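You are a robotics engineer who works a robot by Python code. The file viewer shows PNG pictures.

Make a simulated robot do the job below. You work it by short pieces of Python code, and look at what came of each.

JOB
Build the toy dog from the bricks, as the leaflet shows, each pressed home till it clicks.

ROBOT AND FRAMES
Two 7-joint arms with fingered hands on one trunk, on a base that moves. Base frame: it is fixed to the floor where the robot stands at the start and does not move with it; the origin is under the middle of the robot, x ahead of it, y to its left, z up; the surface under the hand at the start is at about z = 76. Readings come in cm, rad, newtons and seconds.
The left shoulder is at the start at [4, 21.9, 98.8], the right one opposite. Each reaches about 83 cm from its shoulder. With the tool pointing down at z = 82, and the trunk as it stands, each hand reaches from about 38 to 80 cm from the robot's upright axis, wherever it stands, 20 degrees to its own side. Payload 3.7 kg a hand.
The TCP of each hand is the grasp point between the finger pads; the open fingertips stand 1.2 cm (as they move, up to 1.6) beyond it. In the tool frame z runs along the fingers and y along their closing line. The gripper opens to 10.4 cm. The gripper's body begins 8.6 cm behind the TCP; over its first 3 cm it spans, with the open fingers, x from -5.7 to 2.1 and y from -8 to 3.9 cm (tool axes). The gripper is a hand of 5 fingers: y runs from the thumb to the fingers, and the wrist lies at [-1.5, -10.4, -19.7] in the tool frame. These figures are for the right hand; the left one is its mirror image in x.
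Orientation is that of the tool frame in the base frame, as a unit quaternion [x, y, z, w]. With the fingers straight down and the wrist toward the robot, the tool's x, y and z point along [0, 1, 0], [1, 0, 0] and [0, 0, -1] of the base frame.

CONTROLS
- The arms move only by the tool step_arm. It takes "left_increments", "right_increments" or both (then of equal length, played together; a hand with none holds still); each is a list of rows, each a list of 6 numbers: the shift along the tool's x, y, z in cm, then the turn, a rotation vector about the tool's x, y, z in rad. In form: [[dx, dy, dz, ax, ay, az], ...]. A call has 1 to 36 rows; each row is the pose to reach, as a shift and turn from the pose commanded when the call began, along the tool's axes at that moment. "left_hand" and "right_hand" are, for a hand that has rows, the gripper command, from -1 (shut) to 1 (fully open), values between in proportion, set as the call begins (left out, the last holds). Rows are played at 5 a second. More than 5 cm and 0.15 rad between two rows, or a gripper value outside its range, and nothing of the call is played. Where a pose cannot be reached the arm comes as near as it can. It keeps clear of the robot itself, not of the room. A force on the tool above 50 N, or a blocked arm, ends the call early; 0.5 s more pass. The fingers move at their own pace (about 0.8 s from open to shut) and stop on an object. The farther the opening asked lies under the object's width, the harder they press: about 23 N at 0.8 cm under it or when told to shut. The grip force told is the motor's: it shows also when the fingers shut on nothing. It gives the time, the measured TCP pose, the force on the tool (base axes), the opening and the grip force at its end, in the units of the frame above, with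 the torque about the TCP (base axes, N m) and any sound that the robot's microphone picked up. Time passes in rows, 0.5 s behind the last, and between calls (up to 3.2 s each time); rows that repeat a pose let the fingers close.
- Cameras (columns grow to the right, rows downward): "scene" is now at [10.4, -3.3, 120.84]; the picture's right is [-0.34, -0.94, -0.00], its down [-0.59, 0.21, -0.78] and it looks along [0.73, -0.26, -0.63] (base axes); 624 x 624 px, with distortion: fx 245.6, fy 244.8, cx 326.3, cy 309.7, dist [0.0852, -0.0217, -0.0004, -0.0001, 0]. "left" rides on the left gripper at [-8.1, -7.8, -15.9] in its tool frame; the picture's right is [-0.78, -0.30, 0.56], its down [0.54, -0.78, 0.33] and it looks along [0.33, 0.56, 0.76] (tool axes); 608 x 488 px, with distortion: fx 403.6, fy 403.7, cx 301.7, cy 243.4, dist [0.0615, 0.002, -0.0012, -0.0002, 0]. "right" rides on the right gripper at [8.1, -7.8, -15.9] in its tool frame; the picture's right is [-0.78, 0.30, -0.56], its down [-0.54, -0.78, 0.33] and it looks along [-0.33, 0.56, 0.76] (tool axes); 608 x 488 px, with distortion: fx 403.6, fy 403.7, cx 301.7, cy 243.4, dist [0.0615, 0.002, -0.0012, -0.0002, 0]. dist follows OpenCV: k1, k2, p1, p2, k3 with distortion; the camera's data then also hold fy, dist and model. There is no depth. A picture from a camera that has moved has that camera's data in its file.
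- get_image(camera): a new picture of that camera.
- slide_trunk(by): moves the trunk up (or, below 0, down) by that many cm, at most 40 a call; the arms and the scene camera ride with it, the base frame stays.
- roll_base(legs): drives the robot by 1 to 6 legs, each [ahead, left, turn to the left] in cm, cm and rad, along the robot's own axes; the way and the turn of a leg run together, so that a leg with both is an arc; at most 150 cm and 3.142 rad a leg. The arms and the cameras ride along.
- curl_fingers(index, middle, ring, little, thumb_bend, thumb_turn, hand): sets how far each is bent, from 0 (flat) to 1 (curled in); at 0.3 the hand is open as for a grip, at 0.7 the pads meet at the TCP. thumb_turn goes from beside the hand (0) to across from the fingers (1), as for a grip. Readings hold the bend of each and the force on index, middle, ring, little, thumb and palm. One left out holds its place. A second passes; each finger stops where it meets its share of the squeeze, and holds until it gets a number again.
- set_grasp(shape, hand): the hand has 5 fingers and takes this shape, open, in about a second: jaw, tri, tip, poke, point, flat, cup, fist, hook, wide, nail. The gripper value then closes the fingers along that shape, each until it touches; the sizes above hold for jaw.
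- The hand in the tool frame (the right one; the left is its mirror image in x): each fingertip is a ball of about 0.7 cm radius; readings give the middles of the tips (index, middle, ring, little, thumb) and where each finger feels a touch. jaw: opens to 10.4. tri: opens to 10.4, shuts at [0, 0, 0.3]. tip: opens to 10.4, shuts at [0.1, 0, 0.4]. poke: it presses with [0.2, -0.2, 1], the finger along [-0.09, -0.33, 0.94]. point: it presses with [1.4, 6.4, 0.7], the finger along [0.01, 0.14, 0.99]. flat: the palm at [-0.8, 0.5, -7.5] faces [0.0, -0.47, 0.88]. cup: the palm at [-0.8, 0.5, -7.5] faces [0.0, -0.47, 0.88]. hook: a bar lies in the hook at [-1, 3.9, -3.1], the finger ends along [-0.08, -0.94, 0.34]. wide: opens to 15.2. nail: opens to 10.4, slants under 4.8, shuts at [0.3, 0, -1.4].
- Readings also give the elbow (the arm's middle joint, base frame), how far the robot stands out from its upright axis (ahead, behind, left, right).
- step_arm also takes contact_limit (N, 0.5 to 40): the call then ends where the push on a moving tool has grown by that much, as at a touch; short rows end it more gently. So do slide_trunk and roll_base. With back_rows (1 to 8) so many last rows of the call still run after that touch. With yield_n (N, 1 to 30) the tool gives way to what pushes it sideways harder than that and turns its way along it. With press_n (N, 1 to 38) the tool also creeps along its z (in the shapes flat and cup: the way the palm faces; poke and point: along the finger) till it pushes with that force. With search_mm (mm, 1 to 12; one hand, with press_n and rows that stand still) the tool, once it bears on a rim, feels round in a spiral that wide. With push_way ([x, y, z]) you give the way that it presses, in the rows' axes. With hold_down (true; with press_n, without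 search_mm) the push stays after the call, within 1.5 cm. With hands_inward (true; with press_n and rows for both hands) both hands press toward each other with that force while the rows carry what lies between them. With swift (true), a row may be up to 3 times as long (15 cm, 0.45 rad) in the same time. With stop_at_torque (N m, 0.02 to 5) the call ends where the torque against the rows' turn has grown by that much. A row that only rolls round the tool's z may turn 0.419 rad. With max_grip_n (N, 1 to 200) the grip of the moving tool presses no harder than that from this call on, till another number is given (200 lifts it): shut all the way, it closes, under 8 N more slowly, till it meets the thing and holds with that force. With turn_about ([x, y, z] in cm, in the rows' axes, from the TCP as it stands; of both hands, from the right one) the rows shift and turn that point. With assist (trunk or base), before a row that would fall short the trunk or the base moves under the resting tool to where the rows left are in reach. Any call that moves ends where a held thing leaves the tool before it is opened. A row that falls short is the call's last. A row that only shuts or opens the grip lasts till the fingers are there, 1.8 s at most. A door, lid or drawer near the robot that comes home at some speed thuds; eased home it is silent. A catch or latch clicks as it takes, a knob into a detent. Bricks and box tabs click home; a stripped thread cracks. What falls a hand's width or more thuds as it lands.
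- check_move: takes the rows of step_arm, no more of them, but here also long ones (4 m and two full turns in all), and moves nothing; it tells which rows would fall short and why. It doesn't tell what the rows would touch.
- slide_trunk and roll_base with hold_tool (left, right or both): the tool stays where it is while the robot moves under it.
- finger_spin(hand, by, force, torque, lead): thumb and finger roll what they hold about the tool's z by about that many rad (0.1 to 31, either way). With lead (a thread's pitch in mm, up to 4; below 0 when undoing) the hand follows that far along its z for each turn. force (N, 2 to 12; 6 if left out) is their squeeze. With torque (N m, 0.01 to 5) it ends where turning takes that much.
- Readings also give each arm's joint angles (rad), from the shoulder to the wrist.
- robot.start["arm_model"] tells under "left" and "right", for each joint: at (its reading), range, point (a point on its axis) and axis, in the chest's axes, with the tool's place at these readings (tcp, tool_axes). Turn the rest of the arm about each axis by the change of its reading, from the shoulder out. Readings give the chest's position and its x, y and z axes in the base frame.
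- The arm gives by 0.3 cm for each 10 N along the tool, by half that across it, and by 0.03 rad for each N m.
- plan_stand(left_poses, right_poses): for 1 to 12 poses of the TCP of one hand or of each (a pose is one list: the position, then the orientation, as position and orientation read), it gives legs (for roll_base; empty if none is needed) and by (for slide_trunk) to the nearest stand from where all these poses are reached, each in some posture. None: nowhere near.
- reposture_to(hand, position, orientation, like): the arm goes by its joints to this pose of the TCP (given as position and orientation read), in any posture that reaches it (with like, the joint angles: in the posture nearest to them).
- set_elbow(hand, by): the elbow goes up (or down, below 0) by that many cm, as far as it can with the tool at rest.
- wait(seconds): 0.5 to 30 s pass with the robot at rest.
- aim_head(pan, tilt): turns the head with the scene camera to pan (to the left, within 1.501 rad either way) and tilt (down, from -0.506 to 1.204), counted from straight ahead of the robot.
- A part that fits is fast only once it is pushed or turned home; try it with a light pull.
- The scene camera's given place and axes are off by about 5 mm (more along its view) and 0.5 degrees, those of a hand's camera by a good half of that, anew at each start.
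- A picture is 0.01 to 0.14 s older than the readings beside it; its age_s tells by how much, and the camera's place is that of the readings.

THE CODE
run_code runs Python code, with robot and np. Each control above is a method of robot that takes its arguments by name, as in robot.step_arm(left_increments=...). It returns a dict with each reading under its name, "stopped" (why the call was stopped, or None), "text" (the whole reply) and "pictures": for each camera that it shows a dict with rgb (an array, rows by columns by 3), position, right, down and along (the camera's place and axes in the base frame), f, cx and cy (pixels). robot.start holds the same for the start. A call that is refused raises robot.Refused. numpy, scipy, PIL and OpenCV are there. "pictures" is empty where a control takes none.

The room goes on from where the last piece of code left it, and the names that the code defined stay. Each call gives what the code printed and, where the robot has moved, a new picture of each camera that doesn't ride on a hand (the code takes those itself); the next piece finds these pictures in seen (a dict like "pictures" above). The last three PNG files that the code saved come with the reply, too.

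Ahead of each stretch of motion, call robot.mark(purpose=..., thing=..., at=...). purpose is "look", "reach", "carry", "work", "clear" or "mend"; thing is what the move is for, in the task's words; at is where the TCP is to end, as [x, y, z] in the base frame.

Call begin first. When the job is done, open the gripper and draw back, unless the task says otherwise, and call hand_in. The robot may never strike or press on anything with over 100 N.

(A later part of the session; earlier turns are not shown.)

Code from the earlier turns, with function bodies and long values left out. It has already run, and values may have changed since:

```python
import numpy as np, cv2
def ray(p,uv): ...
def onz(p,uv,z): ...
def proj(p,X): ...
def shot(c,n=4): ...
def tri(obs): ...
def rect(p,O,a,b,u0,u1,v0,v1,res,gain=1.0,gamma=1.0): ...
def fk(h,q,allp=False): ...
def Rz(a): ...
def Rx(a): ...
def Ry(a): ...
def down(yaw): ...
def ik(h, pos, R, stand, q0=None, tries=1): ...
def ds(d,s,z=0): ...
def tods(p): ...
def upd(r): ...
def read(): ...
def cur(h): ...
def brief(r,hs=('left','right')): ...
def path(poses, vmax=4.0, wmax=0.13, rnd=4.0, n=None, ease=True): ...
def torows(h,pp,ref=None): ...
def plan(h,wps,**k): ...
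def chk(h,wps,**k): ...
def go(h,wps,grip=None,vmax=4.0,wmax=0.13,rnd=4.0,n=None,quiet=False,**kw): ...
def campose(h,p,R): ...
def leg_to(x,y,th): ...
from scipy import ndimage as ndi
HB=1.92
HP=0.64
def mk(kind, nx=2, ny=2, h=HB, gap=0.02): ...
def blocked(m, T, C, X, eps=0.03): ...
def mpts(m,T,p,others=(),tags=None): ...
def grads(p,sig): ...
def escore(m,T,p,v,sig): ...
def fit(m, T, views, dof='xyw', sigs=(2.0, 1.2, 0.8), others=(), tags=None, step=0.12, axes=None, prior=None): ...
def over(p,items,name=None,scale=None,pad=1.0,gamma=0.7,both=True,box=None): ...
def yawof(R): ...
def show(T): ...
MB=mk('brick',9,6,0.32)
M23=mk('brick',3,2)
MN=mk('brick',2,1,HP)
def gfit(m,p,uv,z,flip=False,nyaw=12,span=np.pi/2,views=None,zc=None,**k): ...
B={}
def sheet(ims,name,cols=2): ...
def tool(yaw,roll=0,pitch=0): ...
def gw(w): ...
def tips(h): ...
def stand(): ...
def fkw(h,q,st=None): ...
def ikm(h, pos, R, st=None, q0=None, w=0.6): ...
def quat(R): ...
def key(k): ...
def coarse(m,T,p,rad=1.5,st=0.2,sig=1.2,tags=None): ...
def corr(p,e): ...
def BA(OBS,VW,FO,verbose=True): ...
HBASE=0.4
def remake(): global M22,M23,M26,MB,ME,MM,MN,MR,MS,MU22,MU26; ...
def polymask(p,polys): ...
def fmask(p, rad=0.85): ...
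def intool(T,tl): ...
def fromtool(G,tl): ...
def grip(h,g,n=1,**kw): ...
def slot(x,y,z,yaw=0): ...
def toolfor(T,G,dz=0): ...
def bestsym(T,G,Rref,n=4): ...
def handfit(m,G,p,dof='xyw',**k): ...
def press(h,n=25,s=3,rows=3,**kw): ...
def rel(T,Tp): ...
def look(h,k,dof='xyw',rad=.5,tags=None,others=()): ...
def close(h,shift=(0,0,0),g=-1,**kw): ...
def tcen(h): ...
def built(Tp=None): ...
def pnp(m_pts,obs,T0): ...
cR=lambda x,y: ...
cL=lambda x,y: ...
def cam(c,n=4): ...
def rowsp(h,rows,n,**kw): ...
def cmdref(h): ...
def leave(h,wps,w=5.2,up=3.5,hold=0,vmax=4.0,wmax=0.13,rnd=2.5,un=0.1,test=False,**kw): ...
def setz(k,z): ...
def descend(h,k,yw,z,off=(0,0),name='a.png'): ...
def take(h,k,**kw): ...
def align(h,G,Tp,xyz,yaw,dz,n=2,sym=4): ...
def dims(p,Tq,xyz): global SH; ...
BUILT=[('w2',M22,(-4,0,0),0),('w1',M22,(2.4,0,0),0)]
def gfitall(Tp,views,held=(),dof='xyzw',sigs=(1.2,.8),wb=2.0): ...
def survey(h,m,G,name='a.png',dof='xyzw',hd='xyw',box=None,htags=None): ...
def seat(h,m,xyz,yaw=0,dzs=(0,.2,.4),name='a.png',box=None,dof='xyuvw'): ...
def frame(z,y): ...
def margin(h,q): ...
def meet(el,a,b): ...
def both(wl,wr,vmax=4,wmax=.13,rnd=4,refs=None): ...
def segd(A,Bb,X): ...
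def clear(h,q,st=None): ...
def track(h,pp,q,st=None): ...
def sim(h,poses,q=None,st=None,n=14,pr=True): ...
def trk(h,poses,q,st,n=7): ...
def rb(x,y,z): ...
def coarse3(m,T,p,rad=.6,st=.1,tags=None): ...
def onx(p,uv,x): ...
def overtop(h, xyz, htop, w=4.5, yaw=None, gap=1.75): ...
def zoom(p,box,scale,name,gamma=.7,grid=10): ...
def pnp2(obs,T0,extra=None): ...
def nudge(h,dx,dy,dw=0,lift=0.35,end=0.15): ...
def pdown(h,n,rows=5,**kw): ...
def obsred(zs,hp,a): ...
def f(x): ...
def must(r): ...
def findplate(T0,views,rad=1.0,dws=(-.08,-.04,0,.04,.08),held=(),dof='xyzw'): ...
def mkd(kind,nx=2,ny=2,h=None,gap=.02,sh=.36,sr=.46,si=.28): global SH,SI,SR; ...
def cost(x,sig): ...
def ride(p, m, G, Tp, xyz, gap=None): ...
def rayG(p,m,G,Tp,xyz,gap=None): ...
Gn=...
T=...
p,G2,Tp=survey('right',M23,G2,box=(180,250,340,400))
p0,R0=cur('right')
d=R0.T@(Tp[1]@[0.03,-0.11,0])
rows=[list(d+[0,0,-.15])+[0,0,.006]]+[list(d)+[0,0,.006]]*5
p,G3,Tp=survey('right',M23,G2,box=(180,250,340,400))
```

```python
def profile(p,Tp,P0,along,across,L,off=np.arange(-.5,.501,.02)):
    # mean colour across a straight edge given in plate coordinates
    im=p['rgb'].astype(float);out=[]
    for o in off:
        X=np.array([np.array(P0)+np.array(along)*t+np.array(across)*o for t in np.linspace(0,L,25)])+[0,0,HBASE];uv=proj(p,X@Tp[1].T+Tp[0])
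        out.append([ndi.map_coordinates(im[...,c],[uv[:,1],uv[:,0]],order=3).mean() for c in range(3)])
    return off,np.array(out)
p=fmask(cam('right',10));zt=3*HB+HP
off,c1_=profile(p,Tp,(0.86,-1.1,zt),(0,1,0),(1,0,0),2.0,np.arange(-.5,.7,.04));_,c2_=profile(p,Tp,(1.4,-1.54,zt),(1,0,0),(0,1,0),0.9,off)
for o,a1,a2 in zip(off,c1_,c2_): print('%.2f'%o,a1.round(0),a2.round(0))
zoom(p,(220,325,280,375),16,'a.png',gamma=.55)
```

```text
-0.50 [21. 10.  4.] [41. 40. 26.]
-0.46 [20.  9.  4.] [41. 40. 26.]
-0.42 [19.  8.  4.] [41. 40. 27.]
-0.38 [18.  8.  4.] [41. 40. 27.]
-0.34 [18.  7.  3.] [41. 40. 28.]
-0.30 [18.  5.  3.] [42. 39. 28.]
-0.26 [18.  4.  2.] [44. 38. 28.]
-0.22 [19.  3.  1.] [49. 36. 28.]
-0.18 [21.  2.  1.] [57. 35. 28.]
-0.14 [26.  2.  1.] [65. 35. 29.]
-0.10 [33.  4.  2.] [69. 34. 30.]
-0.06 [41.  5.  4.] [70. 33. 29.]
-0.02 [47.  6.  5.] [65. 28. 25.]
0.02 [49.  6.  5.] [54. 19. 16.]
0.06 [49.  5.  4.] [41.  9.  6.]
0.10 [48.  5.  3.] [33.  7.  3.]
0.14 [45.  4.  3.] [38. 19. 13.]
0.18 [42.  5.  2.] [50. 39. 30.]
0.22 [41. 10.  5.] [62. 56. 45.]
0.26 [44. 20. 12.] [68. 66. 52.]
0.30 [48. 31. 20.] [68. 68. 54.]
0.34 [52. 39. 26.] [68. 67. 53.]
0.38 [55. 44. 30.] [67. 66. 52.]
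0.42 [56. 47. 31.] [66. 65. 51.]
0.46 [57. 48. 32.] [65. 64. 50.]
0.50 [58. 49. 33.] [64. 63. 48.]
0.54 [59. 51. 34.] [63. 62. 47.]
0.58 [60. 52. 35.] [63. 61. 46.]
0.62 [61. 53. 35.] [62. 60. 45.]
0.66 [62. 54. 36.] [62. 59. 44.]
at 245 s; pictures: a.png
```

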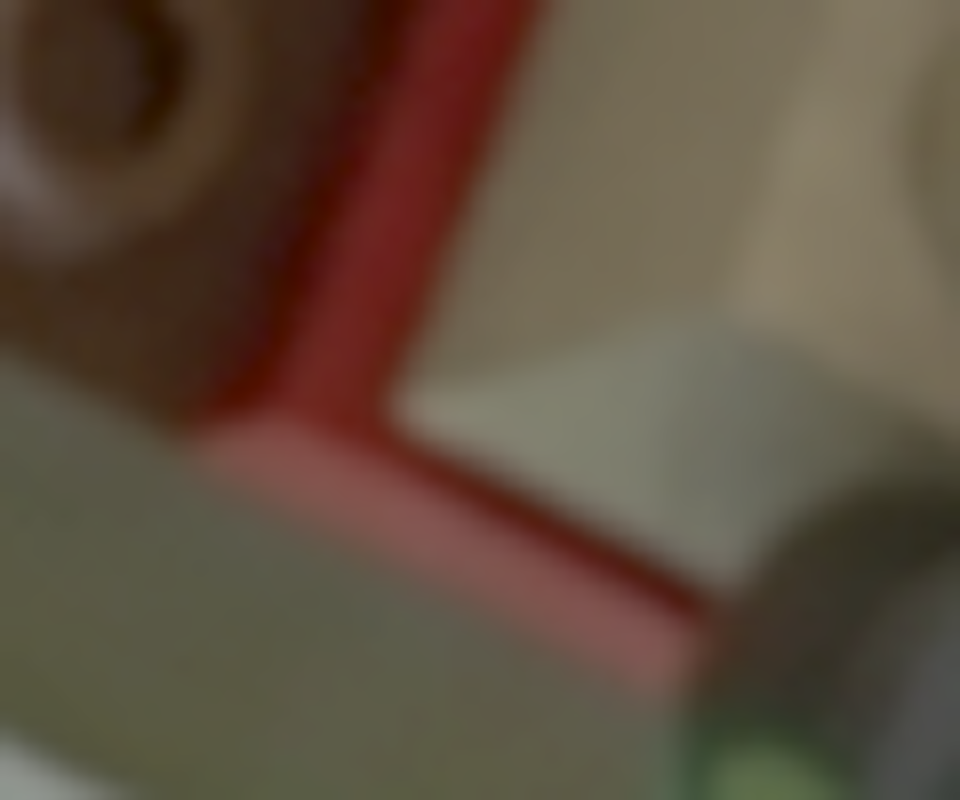

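```python
B['plate']=Tp
r=must(nudge('right',-0.17,0.0,0,lift=.7,end=.5))
def strips(p,Tp):
    off,c1_=profile(p,Tp,(0.86,-1.1,zt),(0,1,0),(1,0,0),2.0,np.arange(-.4,.55,.04));_,c2_=profile(p,Tp,(1.4,-1.54,zt),(1,0,0),(0,1,0),0.9,off)
    for o,a1,a2 in zip(off,c1_,c2_): print('%.2f'%o,a1.round(0),a2.round(0))
r=must(pdown('right',7,rows=5));p,G3,Tp=survey('right',M23,G3,box=(180,250,340,400));strips(p,Tp);zoom(p,(220,325,280,375),16,'b.png',gamma=.55)
```

```text
t 246.4 stopped: None
  right [ 74.28 -65.81  84.91] q [0.769, 0.64, 0.003, 0.0] F [-0.1, -0.1, -0.5] w 2.2 gf 23.2 ff [11.7, 10.8, 0.0, 0.1, 22.8, 0.1]
     J [1.428, 0.075, -1.957, 1.002, 0.991, -0.808, 1.23] elbow [40.64, -80.3, 116.5]
  + left_touch : [[0.02, 1.2, -1.02], None, None, None, [0.01, -1.96, -0.98]]
  + right_touch : [[0.8, 1.43, 0.4], [-0.9, 1.4, 0.44], None, None, [0.01, -1.75, 0.34]]
  + right joints allow a turn about the tool's z of : [0.873, -0.524]
t 247.6 stopped: None
  right [ 74.28 -65.77  84.74] q [0.768, 0.64, 0.004, 0.001] F [-1.2, -0.7, 6.9] w 2.21 gf 22.7 ff [11.7, 10.8, 0.0, 0.0, 23.8, 0.0]
     J [1.421, 0.072, -1.955, 0.99, 0.988, -0.803, 1.227] elbow [40.6, -80.06, 116.35]
  + left_mean force : [0.11, 0.27, -0.02]
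  + left_touch : [[0.04, 1.22, -0.92], None, None, None, [0.04, -1.92, -1.07]]
  + right_mean force : [-1.52, 0.03, 4.87]
  + right_touch : [[0.87, 1.32, 0.43], [-0.85, 1.42, 0.4], None, None, [-0.14, -1.78, 0.28]]
  + right joints allow a turn about the tool's z of : [0.873, -0.524]
in hand [-1.01 -0.12  1.38] yaw -0.015 was [-1.02 -0.13  1.38] touch -0.20
plate [ 74.45 -63.68  76.31] yaw -1.739 tilt [0. 0.] | rel [3.09 0.06 6.64] yaw -3.139 tilt [ 0. -0.]
a.png box 180 250 340 400 scale 4
-0.40 [17.  6.  3.] [35. 38. 24.]
-0.36 [17.  5.  2.] [35. 37. 24.]
-0.32 [16.  4.  2.] [34. 35. 24.]
-0.28 [16.  3.  1.] [34. 33. 23.]
-0.24 [17.  2.  1.] [36. 31. 21.]
-0.20 [19.  2.  1.] [40. 29. 21.]
-0.16 [21.  2.  1.] [46. 28. 21.]
-0.12 [23.  3.  1.] [50. 27. 22.]
-0.08 [25.  4.  1.] [52. 26. 21.]
-0.04 [29.  9.  4.] [51. 24. 20.]
-0.00 [36. 18. 10.] [45. 20. 16.]
0.04 [43. 29. 18.] [38. 17. 12.]
0.08 [48. 37. 24.] [38. 23. 17.]
0.12 [50. 41. 26.] [45. 36. 27.]
0.16 [51. 43. 27.] [50. 46. 36.]
0.20 [53. 45. 28.] [52. 50. 39.]
0.24 [54. 46. 29.] [52. 52. 40.]
0.28 [56. 48. 30.] [52. 51. 40.]
0.32 [57. 49. 31.] [52. 51. 40.]
0.36 [59. 50. 32.] [52. 51. 40.]
0.40 [60. 52. 33.] [52. 51. 40.]
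0.44 [61. 53. 34.] [53. 52. 40.]
0.48 [62. 54. 35.] [53. 52. 41.]
0.52 [63. 54. 35.] [54. 53. 41.]
at 248 s; pictures: scene, a.png, b.png
```

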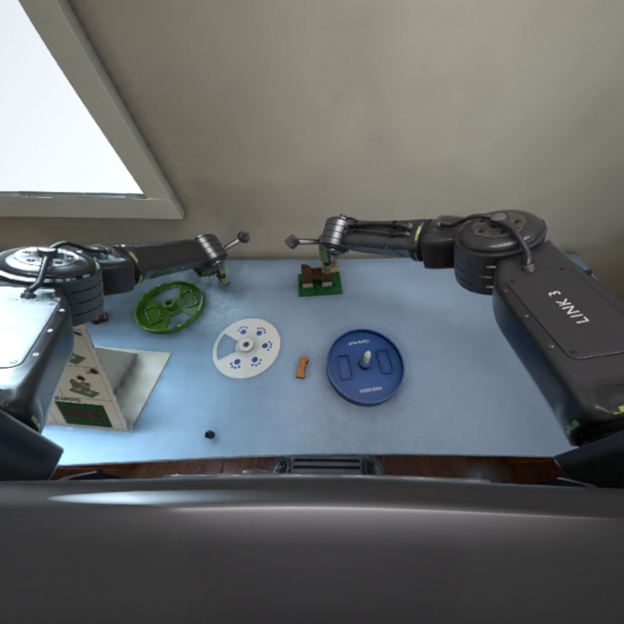

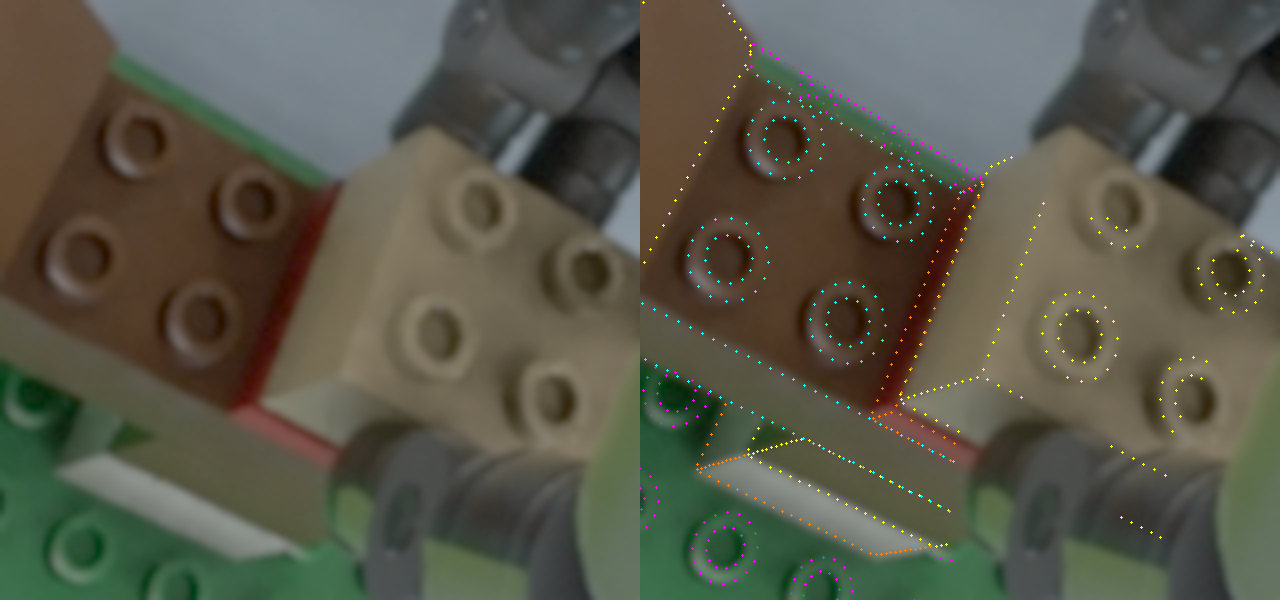

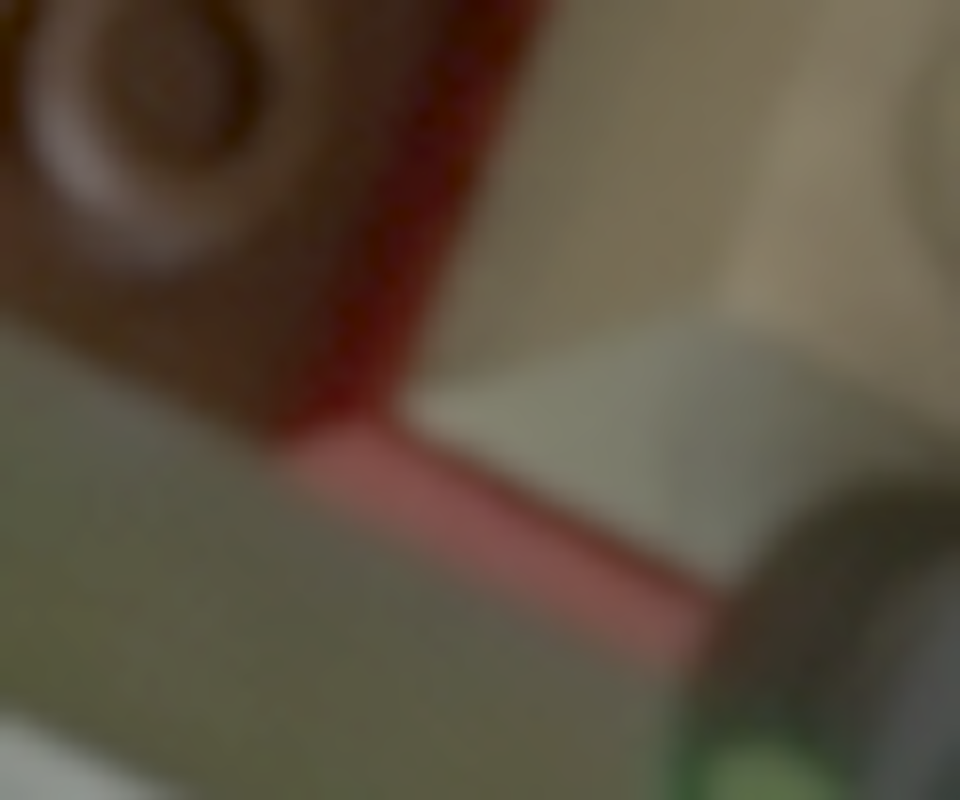

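```python
B['plate']=Tp
r=pdown('right',26,rows=7);p=fmask(cam('right',6));zoom(p,(180,250,340,400),6,'a.png',gamma=.55);print(tips('right'))
```

```text
t 249.3 stopped: None
  right [ 74.56 -65.78  84.2 ] q [0.769, 0.639, 0.006, 0.003] F [-5.5, -1.2, 24.0] w 2.57 gf 22.8 ff [10.4, 12.5, 0.0, 0.1, 27.7, 0.0]
     J [1.396, 0.056, -1.948, 0.944, 0.984, -0.784, 1.21] elbow [40.64, -79.65, 115.1]
  + left_mean force : [-0.01, 0.0, 0.01]
  + left_touch : [[-0.01, 1.17, -0.95], None, None, None, [-0.04, -2.05, -1.02]]
  + right_mean force : [-3.76, -1.04, 19.49]
  + right_touch : [[0.81, 1.23, 0.32], [-0.79, 1.24, 0.14], None, None, [-0.11, -2.08, 0.19]]
  + right joints allow a turn about the tool's z of : [0.698, -0.349]
  + heard : click
[[ 0.87  1.61  0.36]
 [-0.81  1.59  0.18]
 [-2.51 -0.44 -6.6 ]
 [-3.68 -0.51 -7.05]
 [-0.11 -2.46  0.15]]
at 249 s; pictures: scene, a.png
```

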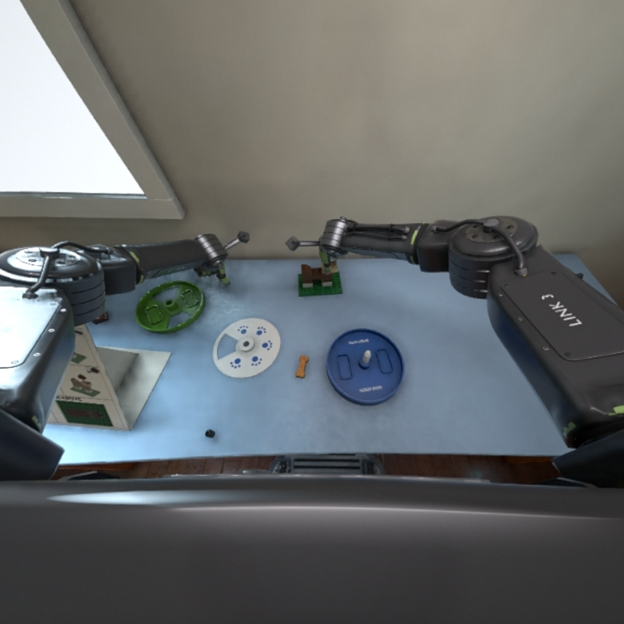

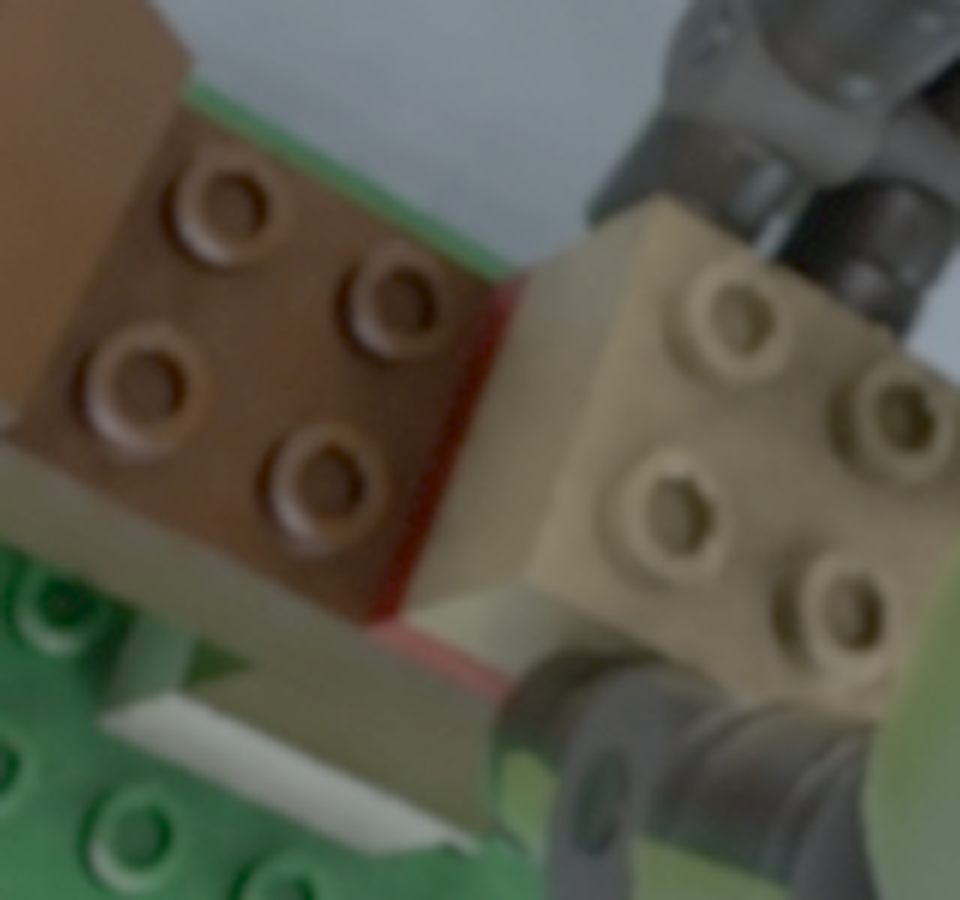

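```python
BUILT.append(('tan',M23,(3.2,0,3*HB+HP),0))
p0,R0=cur('right');robot.mark(purpose='clear',thing='tan 2x3 brick',at=[55,-93,90])
r=must(leave('right',[(np.array([55,-93,90.]),down(-.7))],w=5.2,up=4.5,hold=1))
ps=cam('scene',6)
pn_=fmask(cam('left',8));Gn,Th,s_=handfit(MN,Gn,pn_,'xyuvw');print(show(Gn),tips('left'));over(pn_,[(MN,Th)],'b.png',scale=5,box=(250,230,420,390),gamma=.5)
Gn2,Th,s_=handfit(MN,Gn,pn_,'xyzuvw');print(show(Gn2),s_)
Gn3,Th,s_=handfit(MN,(Gn[0],Rz(yawof(Gn[1]))@np.diag([1,-1,-1.])),pn_,'xyw');print(show(Gn3),s_)
over(ps,[(MB,B['plate'])]+built(),'a.png',scale=10,box=(285,250,355,305))
```

```text
t 253.0 stopped: None
  right [ 54.94 -93.22  90.26] q [0.907, 0.421, -0.003, -0.002] F [-0.4, 0.4, 0.1] w 5.23 gf 0.1 ff [0.1, 0.0, 0.0, 0.0, 0.1, 0.0]
     J [1.644, 0.974, -2.049, 1.838, 0.784, -1.08, 1.614] elbow [22.41, -100.99, 122.17]
  + left_touch : [[-0.01, 1.13, -0.86], None, None, None, [0.08, -2.16, -0.82]]
  + right joints allow a turn about the tool's z of : [2.094, -0.698]
[-0.16 -0.59 -0.7 ] yaw 1.608 tilt [-0.1  -0.04] [[-0.31  1.62 -1.34]
 [ 0.85 -0.29 -5.74]
 [ 2.52 -0.5  -6.36]
 [ 3.62 -0.55 -6.86]
 [-0.13 -2.6  -1.34]]
b.png box 250 230 420 390 scale 5
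[-0.15 -0.58 -0.68] yaw 1.605 tilt [-0.1  -0.04] 0.23352871442860423
[-0.2  -0.51 -0.7 ] yaw 1.598 tilt [ 0. -0.] 0.2160185832913995
a.png box 285 250 355 305 scale 10
at 253 s; pictures: scene, b.png, a.png
```

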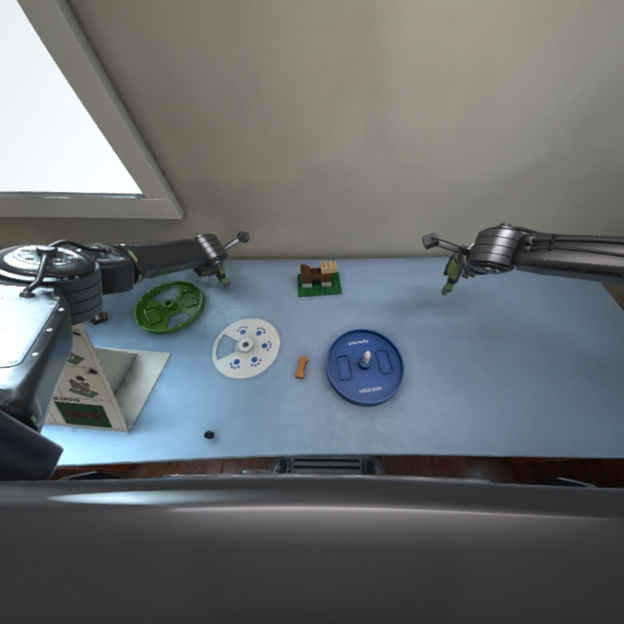

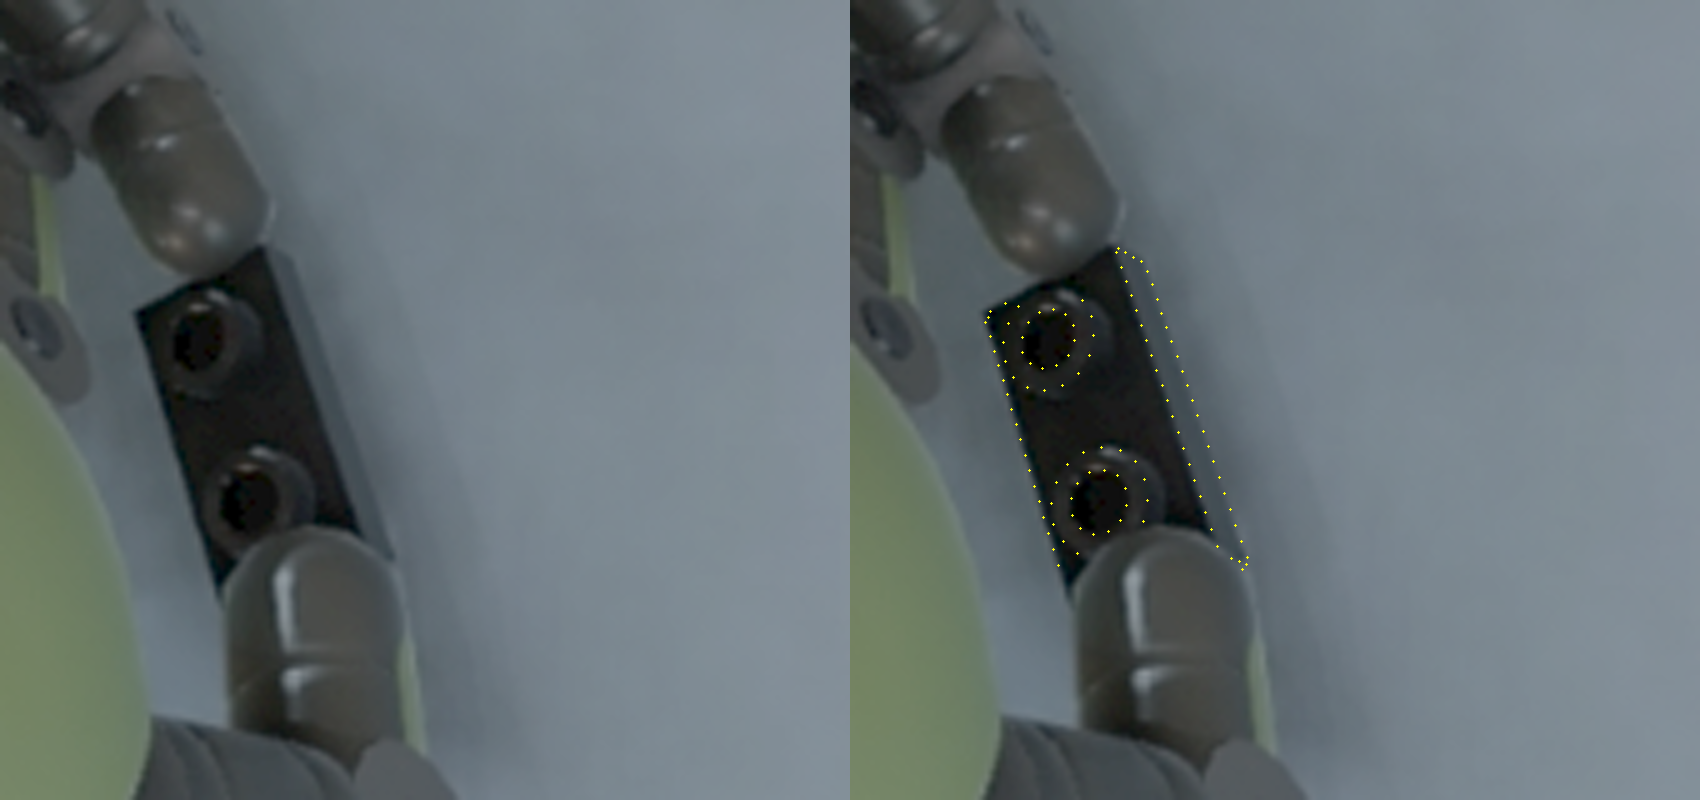

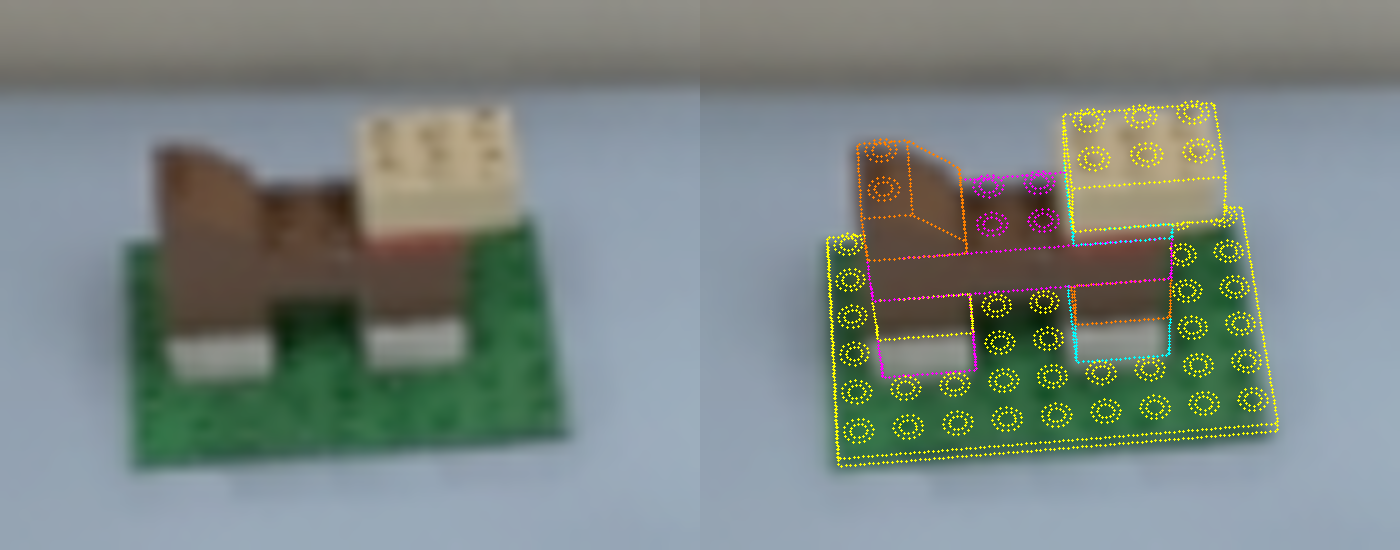

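```python
B['plate']=(np.array([74.5,-63.7,76.1]),Rz(-1.743));NS=(4.8,0,4*HB+HP)
pl,Rl=cur('left');TG=bestsym(slot(*NS,np.pi/2),Gn,down(-.175),2);ph,Rh=toolfor(TG,Gn,1.1);print(ph,Rh.round(2))
robot.mark(purpose='carry',thing='black nose plate',at=list(ph-[0,0,1.1]))
wps=[(pl+[-.5,-1.5,5],Rl),(np.array([78.5,-50,88.5]),down(.15)),(ph+[0,1,2.6],Rh),(ph,Rh)]
ck=chk('left',wps,vmax=3.5,rnd=4);sim('left',[(pl,Rl)]+wps,n=20)
if 'every row' in ck['text']:
    r=must(go('left',wps,vmax=3.5,rnd=4));p,G2,Tp=survey('left',MN,Gn,hd='xyuvw');print(show(G2))
```

```text
[ 74.24 -68.42  85.18] [[ 0.13  0.99 -0.06]
 [ 0.99 -0.14 -0.1 ]
 [-0.1  -0.04 -0.99]]
14 rows: every row is in reach
left fingertips at the last pose, as now bent (base frame): [[75.7, -68.6, 86.6], [74.2, -66.7, 90.8], [74.2, -65.0, 91.4], [74.3, -63.8, 91.7], [71.5, -67.8, 86.7]]
left err 0.00 margin 0.40 clear leaflet/table/peg [ 5.52  4.5  24.14] q [ 1.38 -0.   -1.88  0.86 -2.12  0.89 -1.78] elbow [ 60.77 -24.11 115.04]
t 256.8 stopped: None
  left [ 73.96 -68.13  85.04] q [0.753, 0.656, -0.053, 0.02] F [-0.1, -0.6, 0.3] w 2.52 gf 5.1 ff [5.3, 0.0, 0.0, 0.0, 5.3, 0.0]
     J [1.389, 0.04, -1.873, 0.934, -2.155, 0.904, -1.737] elbow [52.48, -38.23, 115.37]
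  + left_touch : [[0.09, 1.21, -0.83], None, None, None, [0.24, -2.0, -0.7]]
  + left joints allow a turn about the tool's z of : [0.524, -0.524]
in hand [-0.17 -0.54 -0.7 ] yaw 1.591 was [-0.16 -0.59 -0.7 ] touch -0.40
plate [ 74.48 -63.59  75.99] yaw -1.746 tilt [0. 0.] | rel [ 4.67 -0.23  9.39] yaw 1.593 tilt [ 0.04 -0.02]
a.png box 205 215 435 440 scale 4
[-0.17 -0.54 -0.7 ] yaw 1.591 tilt [-0.15 -0.06]
at 257 s; pictures: scene, a.png
```

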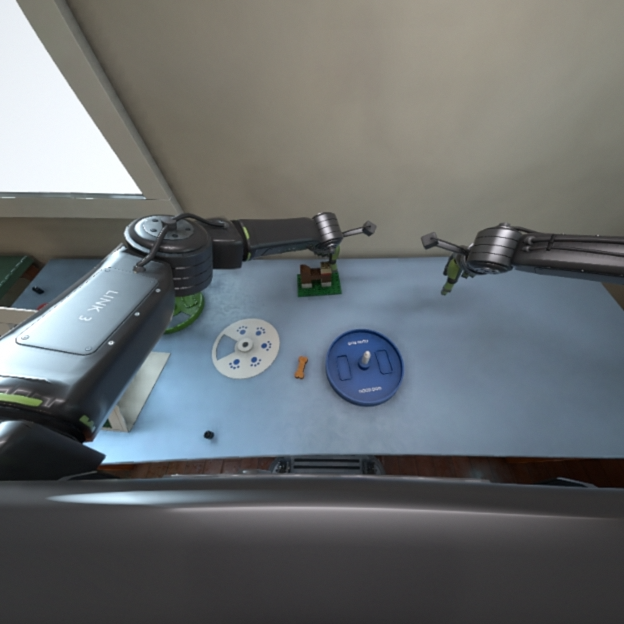

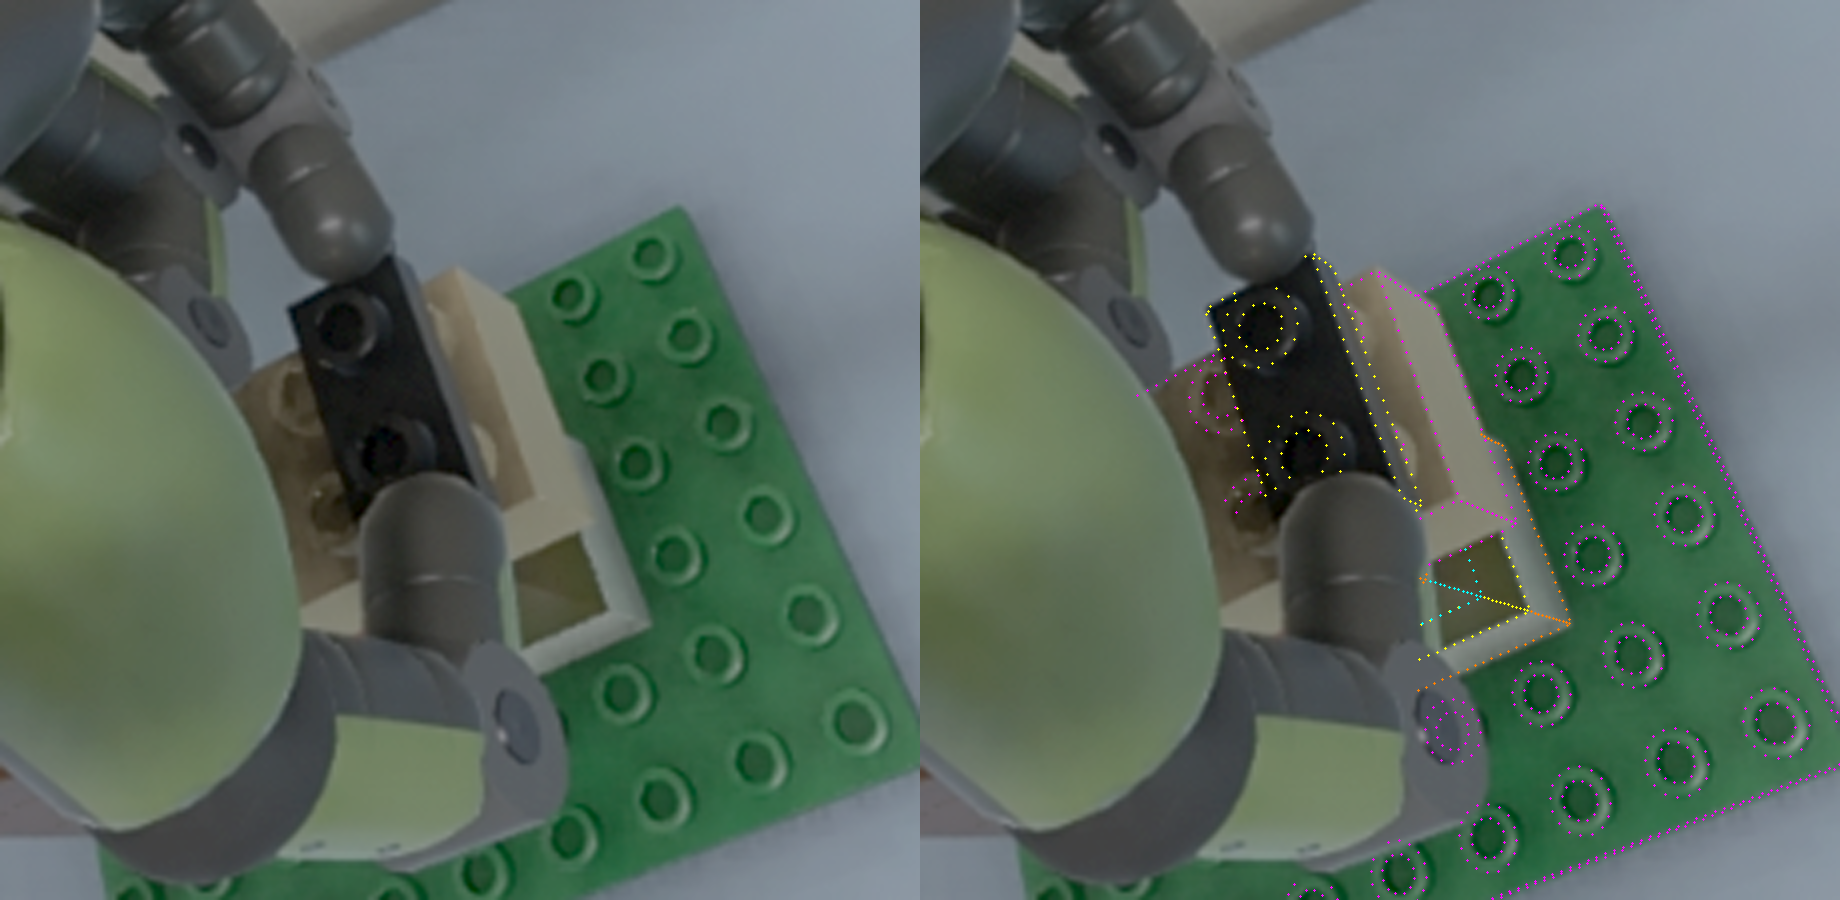

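```python
ps_far=cam('scene',10);zoom(ps_far,(0,250,90,330),12,'b.png')
r=must(align('left',G2,Tp,NS,np.pi/2,0.66,n=3,sym=2));p,G2,Tp=survey('left',MN,G2,hd='xyuvw',box=(250,250,410,400));print(show(G2))
```

```text
shift [ 0.19 -0.21 -0.42] turn [-3.84  2.35 -2.24]
t 257.9 stopped: None
  left [ 74.26 -68.55  84.8 ] q [0.76, 0.645, -0.072, 0.027] F [-0.8, 0.1, 1.5] w 2.65 gf 5.2 ff [4.8, 0.0, 0.1, 0.1, 5.6, 0.0]
     J [1.372, 0.044, -1.848, 0.892, -2.112, 0.846, -1.808] elbow [52.5, -37.93, 114.86]
  + left_touch : [[0.12, 1.07, -0.88], None, None, None, [0.18, -2.03, -0.81]]
  + left joints allow a turn about the tool's z of : [0.524, -0.524]
in hand [-0.11 -0.54 -0.71] yaw 1.600 was [-0.17 -0.54 -0.7 ] touch -0.48
plate [ 74.45 -63.61  76.02] yaw -1.746 tilt [0. 0.] | rel [4.91 0.18 9.12] yaw 1.551 tilt [0.02 0.04]
a.png box 250 250 410 400 scale 4
[-0.11 -0.54 -0.71] yaw 1.600 tilt [-0.17 -0.01]
at 258 s; pictures: scene, b.png, a.png
```

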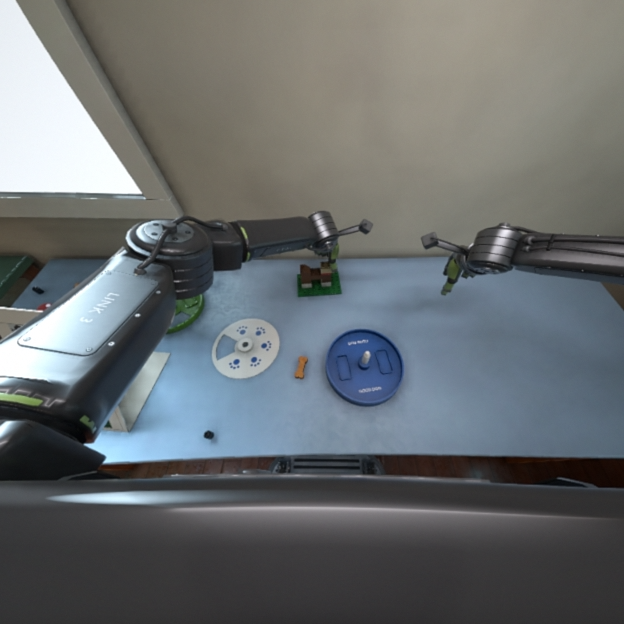

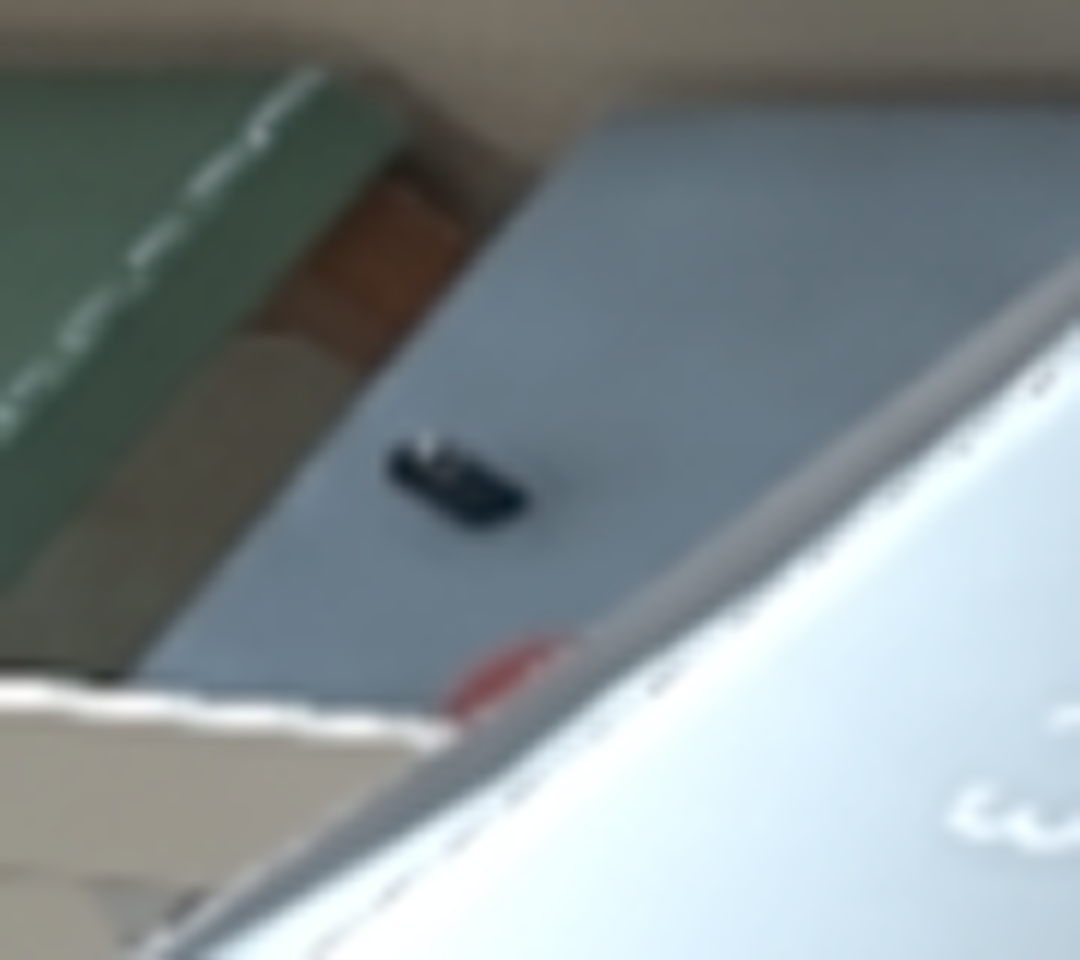

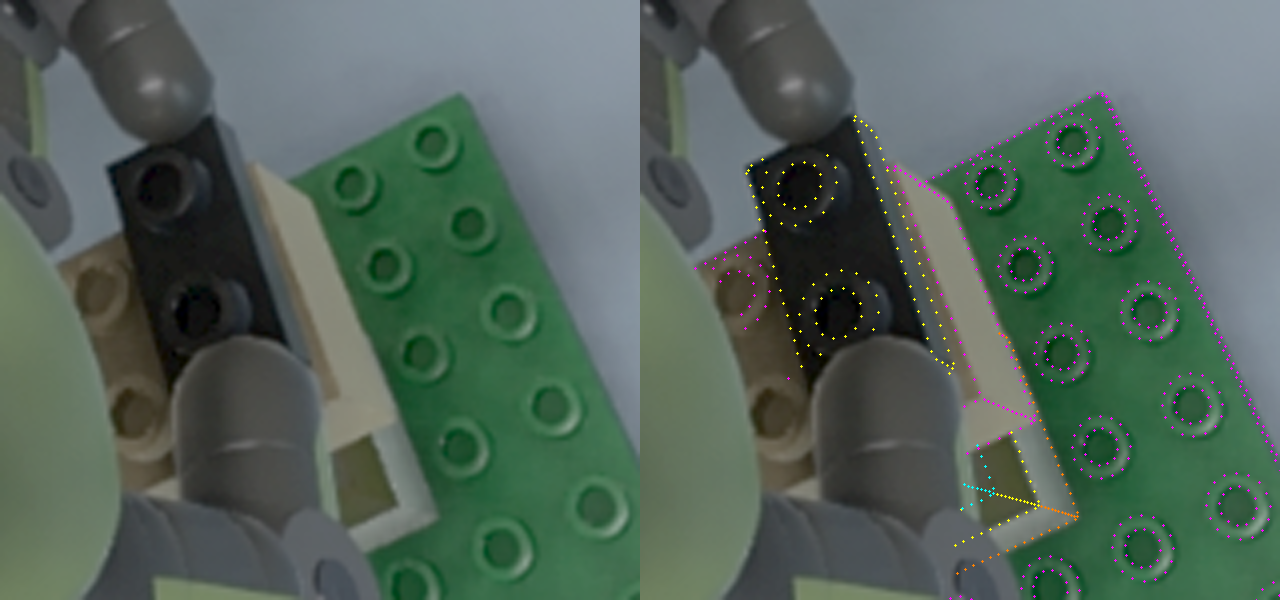

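```python
p=fmask(cam('left',10));mp=zoom(p,(268,268,358,368),11,'a.png',gamma=.5)
for gp in(.43,.6,.8):
    e,w_=ride(p,MN,G2,Tp,NS,gp);T0=fromtool(rayG(p,MN,G2,Tp,NS,gp),p['tool']);T,s_=fit(MN,T0,[p],'xyuvw',sigs=(1.0,.7));print('    ',show(rel(T,Tp)),s_,show(intool(T,p['tool'])))
print(tips('left'))
```

```text
riding at [4.78 0.33 8.75] yaw 1.551 tilt [0.02 0.04]
     [4.78 0.35 8.75] yaw 1.541 tilt [0.04 0.01] 0.22498704392681904 [ 0.07 -0.34 -0.37] yaw 1.614 tilt [-0.18 -0.04]
riding at [4.84 0.26 8.92] yaw 1.551 tilt [0.02 0.04]
     [4.84 0.27 8.92] yaw 1.545 tilt [0.03 0.02] 0.22718121539507688 [-0.01 -0.43 -0.52] yaw 1.609 tilt [-0.18 -0.03]
riding at [4.91 0.18 9.12] yaw 1.551 tilt [0.02 0.04]
     [4.91 0.18 9.12] yaw 1.551 tilt [0.03 0.04] 0.2268592216945362 [-0.11 -0.54 -0.7 ] yaw 1.600 tilt [-0.17 -0.01]
[[-0.32  1.62 -1.34]
 [ 0.85 -0.29 -5.74]
 [ 2.52 -0.5  -6.36]
 [ 3.62 -0.55 -6.86]
 [-0.12 -2.58 -1.49]]
at 258 s; pictures: a.png
```

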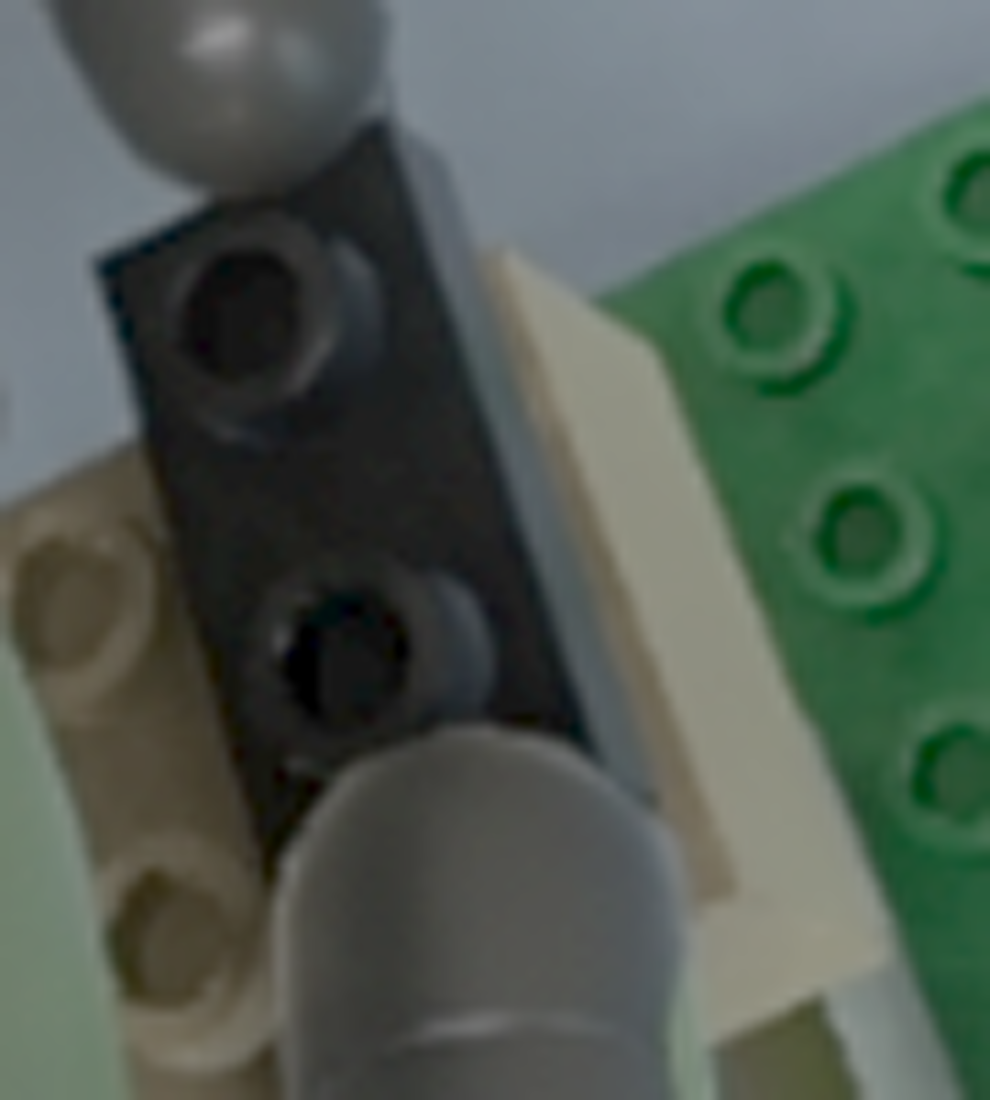

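```python
B['plate']=Tp;G3=rayG(p,MN,G2,Tp,NS,.52)
robot.mark(purpose='work',thing='black nose plate',at=[73.95,-68.5,84.2])
r=must(nudge('left',-0.02,-0.29,0.028,lift=.3,end=.08))
p,G3,Tp=survey('left',MN,G3,hd='xyuvw',box=(250,250,410,400));print(show(G3));mp=zoom(p,(268,268,358,368),11,'b.png',gamma=.5)
```

```text
t 259.5 stopped: None
  left [ 73.9  -68.47  84.79] q [0.752, 0.655, -0.072, 0.026] F [0.5, 0.4, -0.2] w 2.73 gf 4.8 ff [5.7, 0.0, 0.0, 0.1, 6.1, 0.1]
     J [1.375, 0.045, -1.855, 0.915, -2.131, 0.869, -1.758] elbow [52.58, -37.96, 114.89]
  + left_touch : [[0.18, 1.07, -0.91], None, None, None, [0.19, -2.08, -0.78]]
  + left joints allow a turn about the tool's z of : [0.524, -0.524]
in hand [ 0.25 -0.41 -0.47] yaw 1.602 was [ 0.03 -0.41 -0.45] touch -0.51
plate [ 74.4  -63.63  76.05] yaw -1.747 tilt [0. 0.] | rel [ 4.56 -0.04  8.8 ] yaw 1.574 tilt [0.28 0.05]
a.png box 250 250 410 400 scale 4
[ 0.25 -0.41 -0.47] yaw 1.602 tilt [-0.41 -0.01]
at 259 s; pictures: scene, a.png, b.png
```

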